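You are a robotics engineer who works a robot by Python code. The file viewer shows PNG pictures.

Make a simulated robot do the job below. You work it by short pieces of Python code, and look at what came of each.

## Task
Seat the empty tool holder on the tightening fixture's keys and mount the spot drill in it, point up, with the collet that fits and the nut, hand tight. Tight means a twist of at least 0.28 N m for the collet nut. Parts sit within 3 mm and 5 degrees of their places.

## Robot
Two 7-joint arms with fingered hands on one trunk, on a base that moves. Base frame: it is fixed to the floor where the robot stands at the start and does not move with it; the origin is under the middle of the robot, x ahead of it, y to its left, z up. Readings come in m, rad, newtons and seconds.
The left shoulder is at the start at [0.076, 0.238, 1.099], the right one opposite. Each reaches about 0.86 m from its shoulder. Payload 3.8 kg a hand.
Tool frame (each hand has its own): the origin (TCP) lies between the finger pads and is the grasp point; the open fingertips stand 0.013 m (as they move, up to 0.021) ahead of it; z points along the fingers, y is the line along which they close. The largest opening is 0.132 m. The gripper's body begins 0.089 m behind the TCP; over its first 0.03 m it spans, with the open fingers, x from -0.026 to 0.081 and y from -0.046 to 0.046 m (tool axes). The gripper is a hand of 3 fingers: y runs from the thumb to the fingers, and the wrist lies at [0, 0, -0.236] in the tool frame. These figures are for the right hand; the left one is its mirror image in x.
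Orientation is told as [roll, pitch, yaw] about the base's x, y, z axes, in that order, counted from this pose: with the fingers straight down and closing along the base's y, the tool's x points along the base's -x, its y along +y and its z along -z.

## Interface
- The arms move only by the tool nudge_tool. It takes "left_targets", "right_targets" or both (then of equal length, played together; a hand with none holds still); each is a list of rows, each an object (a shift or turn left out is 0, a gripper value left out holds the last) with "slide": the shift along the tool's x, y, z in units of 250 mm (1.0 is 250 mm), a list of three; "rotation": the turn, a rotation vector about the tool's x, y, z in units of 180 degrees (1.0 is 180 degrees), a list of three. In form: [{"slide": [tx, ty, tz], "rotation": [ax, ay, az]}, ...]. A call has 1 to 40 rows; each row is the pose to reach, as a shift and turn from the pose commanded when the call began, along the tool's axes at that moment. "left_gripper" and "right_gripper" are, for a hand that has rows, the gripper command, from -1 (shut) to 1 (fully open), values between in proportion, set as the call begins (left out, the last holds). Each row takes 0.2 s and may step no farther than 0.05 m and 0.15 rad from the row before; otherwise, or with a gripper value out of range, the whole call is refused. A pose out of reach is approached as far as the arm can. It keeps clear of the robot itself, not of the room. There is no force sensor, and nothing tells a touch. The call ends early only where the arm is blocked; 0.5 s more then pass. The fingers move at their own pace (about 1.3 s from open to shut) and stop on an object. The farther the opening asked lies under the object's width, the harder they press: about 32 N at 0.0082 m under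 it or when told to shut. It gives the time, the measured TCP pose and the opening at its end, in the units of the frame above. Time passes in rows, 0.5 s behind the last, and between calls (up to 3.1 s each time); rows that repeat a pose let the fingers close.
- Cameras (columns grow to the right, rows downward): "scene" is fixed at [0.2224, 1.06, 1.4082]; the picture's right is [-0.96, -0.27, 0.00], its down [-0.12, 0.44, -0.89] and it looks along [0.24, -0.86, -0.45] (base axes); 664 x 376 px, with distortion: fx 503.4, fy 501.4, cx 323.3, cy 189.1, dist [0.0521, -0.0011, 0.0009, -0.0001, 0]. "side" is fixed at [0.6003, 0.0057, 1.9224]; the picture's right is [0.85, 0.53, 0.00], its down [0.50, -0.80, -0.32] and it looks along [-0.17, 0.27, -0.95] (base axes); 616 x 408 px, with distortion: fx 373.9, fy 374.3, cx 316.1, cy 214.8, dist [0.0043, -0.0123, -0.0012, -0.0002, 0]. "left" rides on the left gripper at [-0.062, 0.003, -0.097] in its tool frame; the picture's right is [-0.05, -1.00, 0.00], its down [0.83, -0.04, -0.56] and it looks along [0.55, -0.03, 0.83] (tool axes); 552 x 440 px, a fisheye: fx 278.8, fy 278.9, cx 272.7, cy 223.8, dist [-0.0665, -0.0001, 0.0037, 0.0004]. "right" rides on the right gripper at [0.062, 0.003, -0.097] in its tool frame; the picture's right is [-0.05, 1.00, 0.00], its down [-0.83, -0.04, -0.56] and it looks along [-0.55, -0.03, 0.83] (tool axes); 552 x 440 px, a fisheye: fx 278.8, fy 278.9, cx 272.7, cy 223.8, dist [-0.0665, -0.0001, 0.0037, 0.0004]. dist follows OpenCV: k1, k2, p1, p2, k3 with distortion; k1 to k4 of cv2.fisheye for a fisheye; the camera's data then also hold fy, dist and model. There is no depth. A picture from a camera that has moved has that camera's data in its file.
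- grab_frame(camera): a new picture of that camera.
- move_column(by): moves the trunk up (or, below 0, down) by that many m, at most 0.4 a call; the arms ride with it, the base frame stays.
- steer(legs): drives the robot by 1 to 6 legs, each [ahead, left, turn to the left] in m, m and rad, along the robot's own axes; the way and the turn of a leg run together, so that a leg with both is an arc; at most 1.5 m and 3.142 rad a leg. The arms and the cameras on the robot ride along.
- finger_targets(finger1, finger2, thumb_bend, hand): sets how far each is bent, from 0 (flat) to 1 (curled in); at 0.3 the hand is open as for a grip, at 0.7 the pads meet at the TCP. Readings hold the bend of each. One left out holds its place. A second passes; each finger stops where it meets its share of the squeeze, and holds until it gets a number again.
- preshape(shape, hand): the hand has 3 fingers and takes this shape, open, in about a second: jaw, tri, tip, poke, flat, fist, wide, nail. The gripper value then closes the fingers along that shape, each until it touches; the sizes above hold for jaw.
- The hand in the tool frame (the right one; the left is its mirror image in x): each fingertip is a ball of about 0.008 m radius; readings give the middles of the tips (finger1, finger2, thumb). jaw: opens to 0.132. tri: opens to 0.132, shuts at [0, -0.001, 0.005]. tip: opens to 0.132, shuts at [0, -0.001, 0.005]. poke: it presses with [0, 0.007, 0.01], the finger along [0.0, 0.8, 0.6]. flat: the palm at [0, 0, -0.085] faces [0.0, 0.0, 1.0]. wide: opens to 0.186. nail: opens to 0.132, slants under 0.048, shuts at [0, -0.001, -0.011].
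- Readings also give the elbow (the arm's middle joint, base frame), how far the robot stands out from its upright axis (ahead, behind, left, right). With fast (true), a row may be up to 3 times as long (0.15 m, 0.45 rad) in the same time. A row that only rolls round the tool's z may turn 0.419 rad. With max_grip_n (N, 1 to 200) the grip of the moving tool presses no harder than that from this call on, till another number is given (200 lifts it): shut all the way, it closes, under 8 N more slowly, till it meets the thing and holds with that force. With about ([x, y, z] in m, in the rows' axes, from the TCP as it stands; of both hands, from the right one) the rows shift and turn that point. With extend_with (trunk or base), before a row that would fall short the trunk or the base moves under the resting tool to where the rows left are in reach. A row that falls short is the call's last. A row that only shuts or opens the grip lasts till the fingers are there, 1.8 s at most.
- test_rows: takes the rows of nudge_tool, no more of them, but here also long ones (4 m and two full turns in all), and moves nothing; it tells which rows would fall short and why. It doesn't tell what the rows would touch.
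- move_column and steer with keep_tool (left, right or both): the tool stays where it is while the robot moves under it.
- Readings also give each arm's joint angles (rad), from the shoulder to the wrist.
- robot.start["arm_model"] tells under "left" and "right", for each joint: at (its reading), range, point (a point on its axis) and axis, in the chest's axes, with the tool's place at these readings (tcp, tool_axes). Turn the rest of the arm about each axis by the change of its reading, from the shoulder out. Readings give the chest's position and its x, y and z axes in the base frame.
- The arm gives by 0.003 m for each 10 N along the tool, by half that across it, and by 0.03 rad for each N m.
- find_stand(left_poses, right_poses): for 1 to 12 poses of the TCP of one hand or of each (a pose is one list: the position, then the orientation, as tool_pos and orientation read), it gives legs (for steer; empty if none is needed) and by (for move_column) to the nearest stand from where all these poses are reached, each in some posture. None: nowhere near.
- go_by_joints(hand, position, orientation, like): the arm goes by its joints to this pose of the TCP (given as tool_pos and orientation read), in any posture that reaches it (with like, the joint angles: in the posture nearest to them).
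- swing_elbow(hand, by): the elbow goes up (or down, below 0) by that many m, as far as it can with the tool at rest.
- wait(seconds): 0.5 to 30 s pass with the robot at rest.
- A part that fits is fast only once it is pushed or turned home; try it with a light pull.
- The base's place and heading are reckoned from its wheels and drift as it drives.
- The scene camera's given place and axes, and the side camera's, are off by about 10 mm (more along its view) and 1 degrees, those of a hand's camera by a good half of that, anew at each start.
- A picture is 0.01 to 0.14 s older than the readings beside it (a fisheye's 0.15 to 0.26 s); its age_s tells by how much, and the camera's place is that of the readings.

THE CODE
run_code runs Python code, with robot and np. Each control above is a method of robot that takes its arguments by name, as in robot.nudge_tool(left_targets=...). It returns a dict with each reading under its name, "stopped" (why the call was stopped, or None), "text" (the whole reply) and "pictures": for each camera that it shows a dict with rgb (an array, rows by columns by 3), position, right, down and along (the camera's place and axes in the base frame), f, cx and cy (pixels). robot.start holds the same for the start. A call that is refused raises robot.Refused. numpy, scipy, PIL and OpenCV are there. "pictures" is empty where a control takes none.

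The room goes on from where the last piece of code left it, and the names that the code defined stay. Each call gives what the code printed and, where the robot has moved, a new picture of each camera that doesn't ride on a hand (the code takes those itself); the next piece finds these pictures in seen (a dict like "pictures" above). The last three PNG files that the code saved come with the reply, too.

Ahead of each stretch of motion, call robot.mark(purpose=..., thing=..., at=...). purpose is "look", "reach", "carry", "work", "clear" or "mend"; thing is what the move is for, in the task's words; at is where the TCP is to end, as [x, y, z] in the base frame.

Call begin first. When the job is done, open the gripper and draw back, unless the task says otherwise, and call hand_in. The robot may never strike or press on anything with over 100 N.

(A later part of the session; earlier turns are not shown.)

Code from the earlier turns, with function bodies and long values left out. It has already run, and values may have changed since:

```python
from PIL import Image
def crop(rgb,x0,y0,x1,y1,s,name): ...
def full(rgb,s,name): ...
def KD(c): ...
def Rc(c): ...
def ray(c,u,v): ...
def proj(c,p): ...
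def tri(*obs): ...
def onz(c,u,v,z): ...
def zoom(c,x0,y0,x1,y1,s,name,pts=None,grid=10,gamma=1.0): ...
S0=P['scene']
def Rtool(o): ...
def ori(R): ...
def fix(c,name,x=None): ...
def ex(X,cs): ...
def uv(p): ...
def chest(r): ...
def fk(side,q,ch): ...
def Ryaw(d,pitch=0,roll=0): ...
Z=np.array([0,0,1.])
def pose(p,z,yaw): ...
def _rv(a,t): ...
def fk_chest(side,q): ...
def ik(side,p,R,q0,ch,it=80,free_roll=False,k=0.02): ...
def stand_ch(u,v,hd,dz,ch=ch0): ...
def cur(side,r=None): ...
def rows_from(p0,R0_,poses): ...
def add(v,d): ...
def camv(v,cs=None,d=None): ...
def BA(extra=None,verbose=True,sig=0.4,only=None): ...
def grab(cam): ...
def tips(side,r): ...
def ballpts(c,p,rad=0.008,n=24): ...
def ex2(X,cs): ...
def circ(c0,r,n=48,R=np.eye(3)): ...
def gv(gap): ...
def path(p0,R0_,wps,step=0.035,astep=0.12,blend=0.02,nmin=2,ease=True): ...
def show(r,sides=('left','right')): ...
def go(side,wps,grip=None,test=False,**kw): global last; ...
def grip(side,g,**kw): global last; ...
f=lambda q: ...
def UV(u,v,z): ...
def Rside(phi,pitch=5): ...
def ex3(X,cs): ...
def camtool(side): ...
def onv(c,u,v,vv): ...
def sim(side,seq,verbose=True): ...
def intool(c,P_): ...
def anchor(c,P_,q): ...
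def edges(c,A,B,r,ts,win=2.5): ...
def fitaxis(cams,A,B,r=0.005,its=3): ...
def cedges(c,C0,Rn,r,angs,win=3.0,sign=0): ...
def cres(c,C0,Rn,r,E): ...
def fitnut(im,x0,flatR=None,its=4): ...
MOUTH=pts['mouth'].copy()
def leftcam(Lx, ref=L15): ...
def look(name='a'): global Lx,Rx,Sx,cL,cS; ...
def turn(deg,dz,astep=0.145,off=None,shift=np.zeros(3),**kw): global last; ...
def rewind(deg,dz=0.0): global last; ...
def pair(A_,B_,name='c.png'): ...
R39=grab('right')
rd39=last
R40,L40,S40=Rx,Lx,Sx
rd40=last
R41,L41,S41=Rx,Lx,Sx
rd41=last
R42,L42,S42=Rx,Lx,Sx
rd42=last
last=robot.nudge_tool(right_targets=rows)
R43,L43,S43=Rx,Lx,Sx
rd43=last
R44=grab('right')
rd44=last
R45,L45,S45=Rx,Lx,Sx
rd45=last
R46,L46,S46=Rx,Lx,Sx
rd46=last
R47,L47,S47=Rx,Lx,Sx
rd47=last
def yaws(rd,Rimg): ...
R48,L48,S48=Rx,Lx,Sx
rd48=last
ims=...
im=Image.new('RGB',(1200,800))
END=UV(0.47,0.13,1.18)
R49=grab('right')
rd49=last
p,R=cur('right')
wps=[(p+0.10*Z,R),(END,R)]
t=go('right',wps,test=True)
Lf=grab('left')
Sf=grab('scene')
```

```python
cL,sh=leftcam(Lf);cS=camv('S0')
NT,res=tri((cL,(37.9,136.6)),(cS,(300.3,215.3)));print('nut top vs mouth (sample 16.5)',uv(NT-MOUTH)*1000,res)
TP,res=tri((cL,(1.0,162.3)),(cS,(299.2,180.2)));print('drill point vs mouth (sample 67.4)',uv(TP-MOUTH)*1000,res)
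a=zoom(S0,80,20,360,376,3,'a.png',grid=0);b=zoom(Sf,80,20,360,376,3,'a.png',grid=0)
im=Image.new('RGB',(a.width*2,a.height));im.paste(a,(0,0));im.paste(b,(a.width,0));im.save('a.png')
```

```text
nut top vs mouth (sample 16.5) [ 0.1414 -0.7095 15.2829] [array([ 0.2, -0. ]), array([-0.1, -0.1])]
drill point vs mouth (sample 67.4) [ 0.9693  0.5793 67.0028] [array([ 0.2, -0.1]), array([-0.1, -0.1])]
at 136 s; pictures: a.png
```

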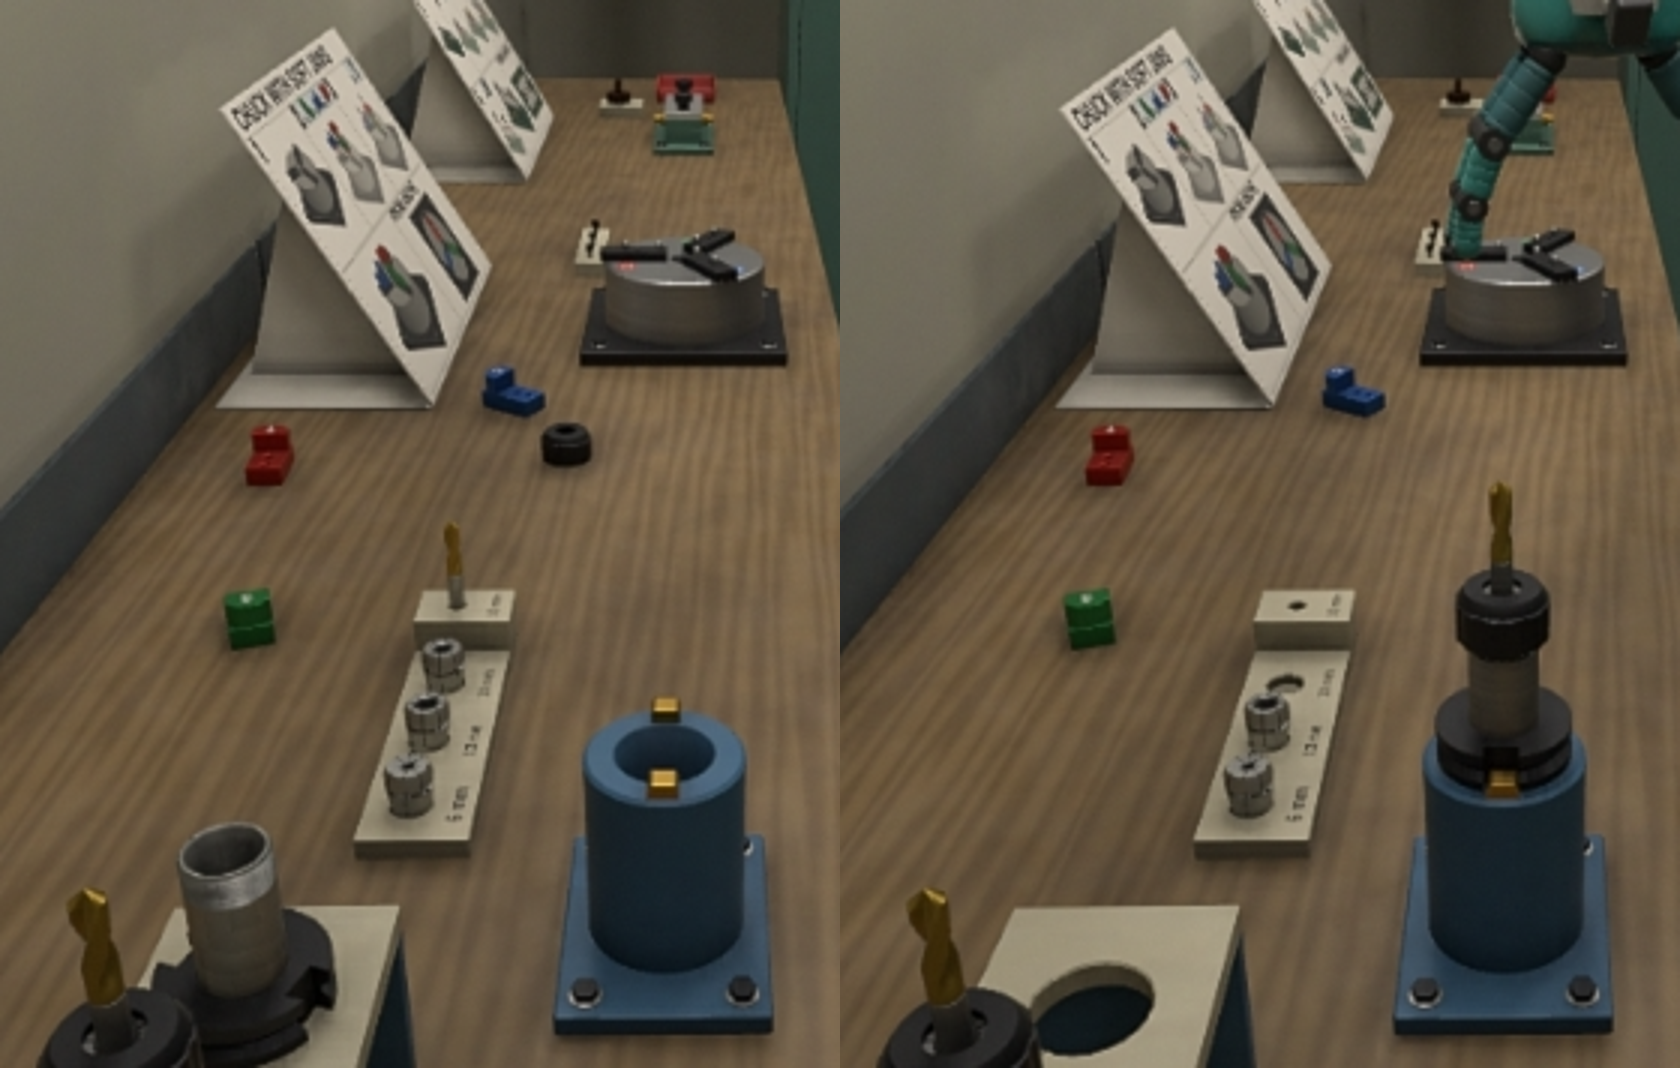

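Request:
hand_in()

```text
Handed in.
```

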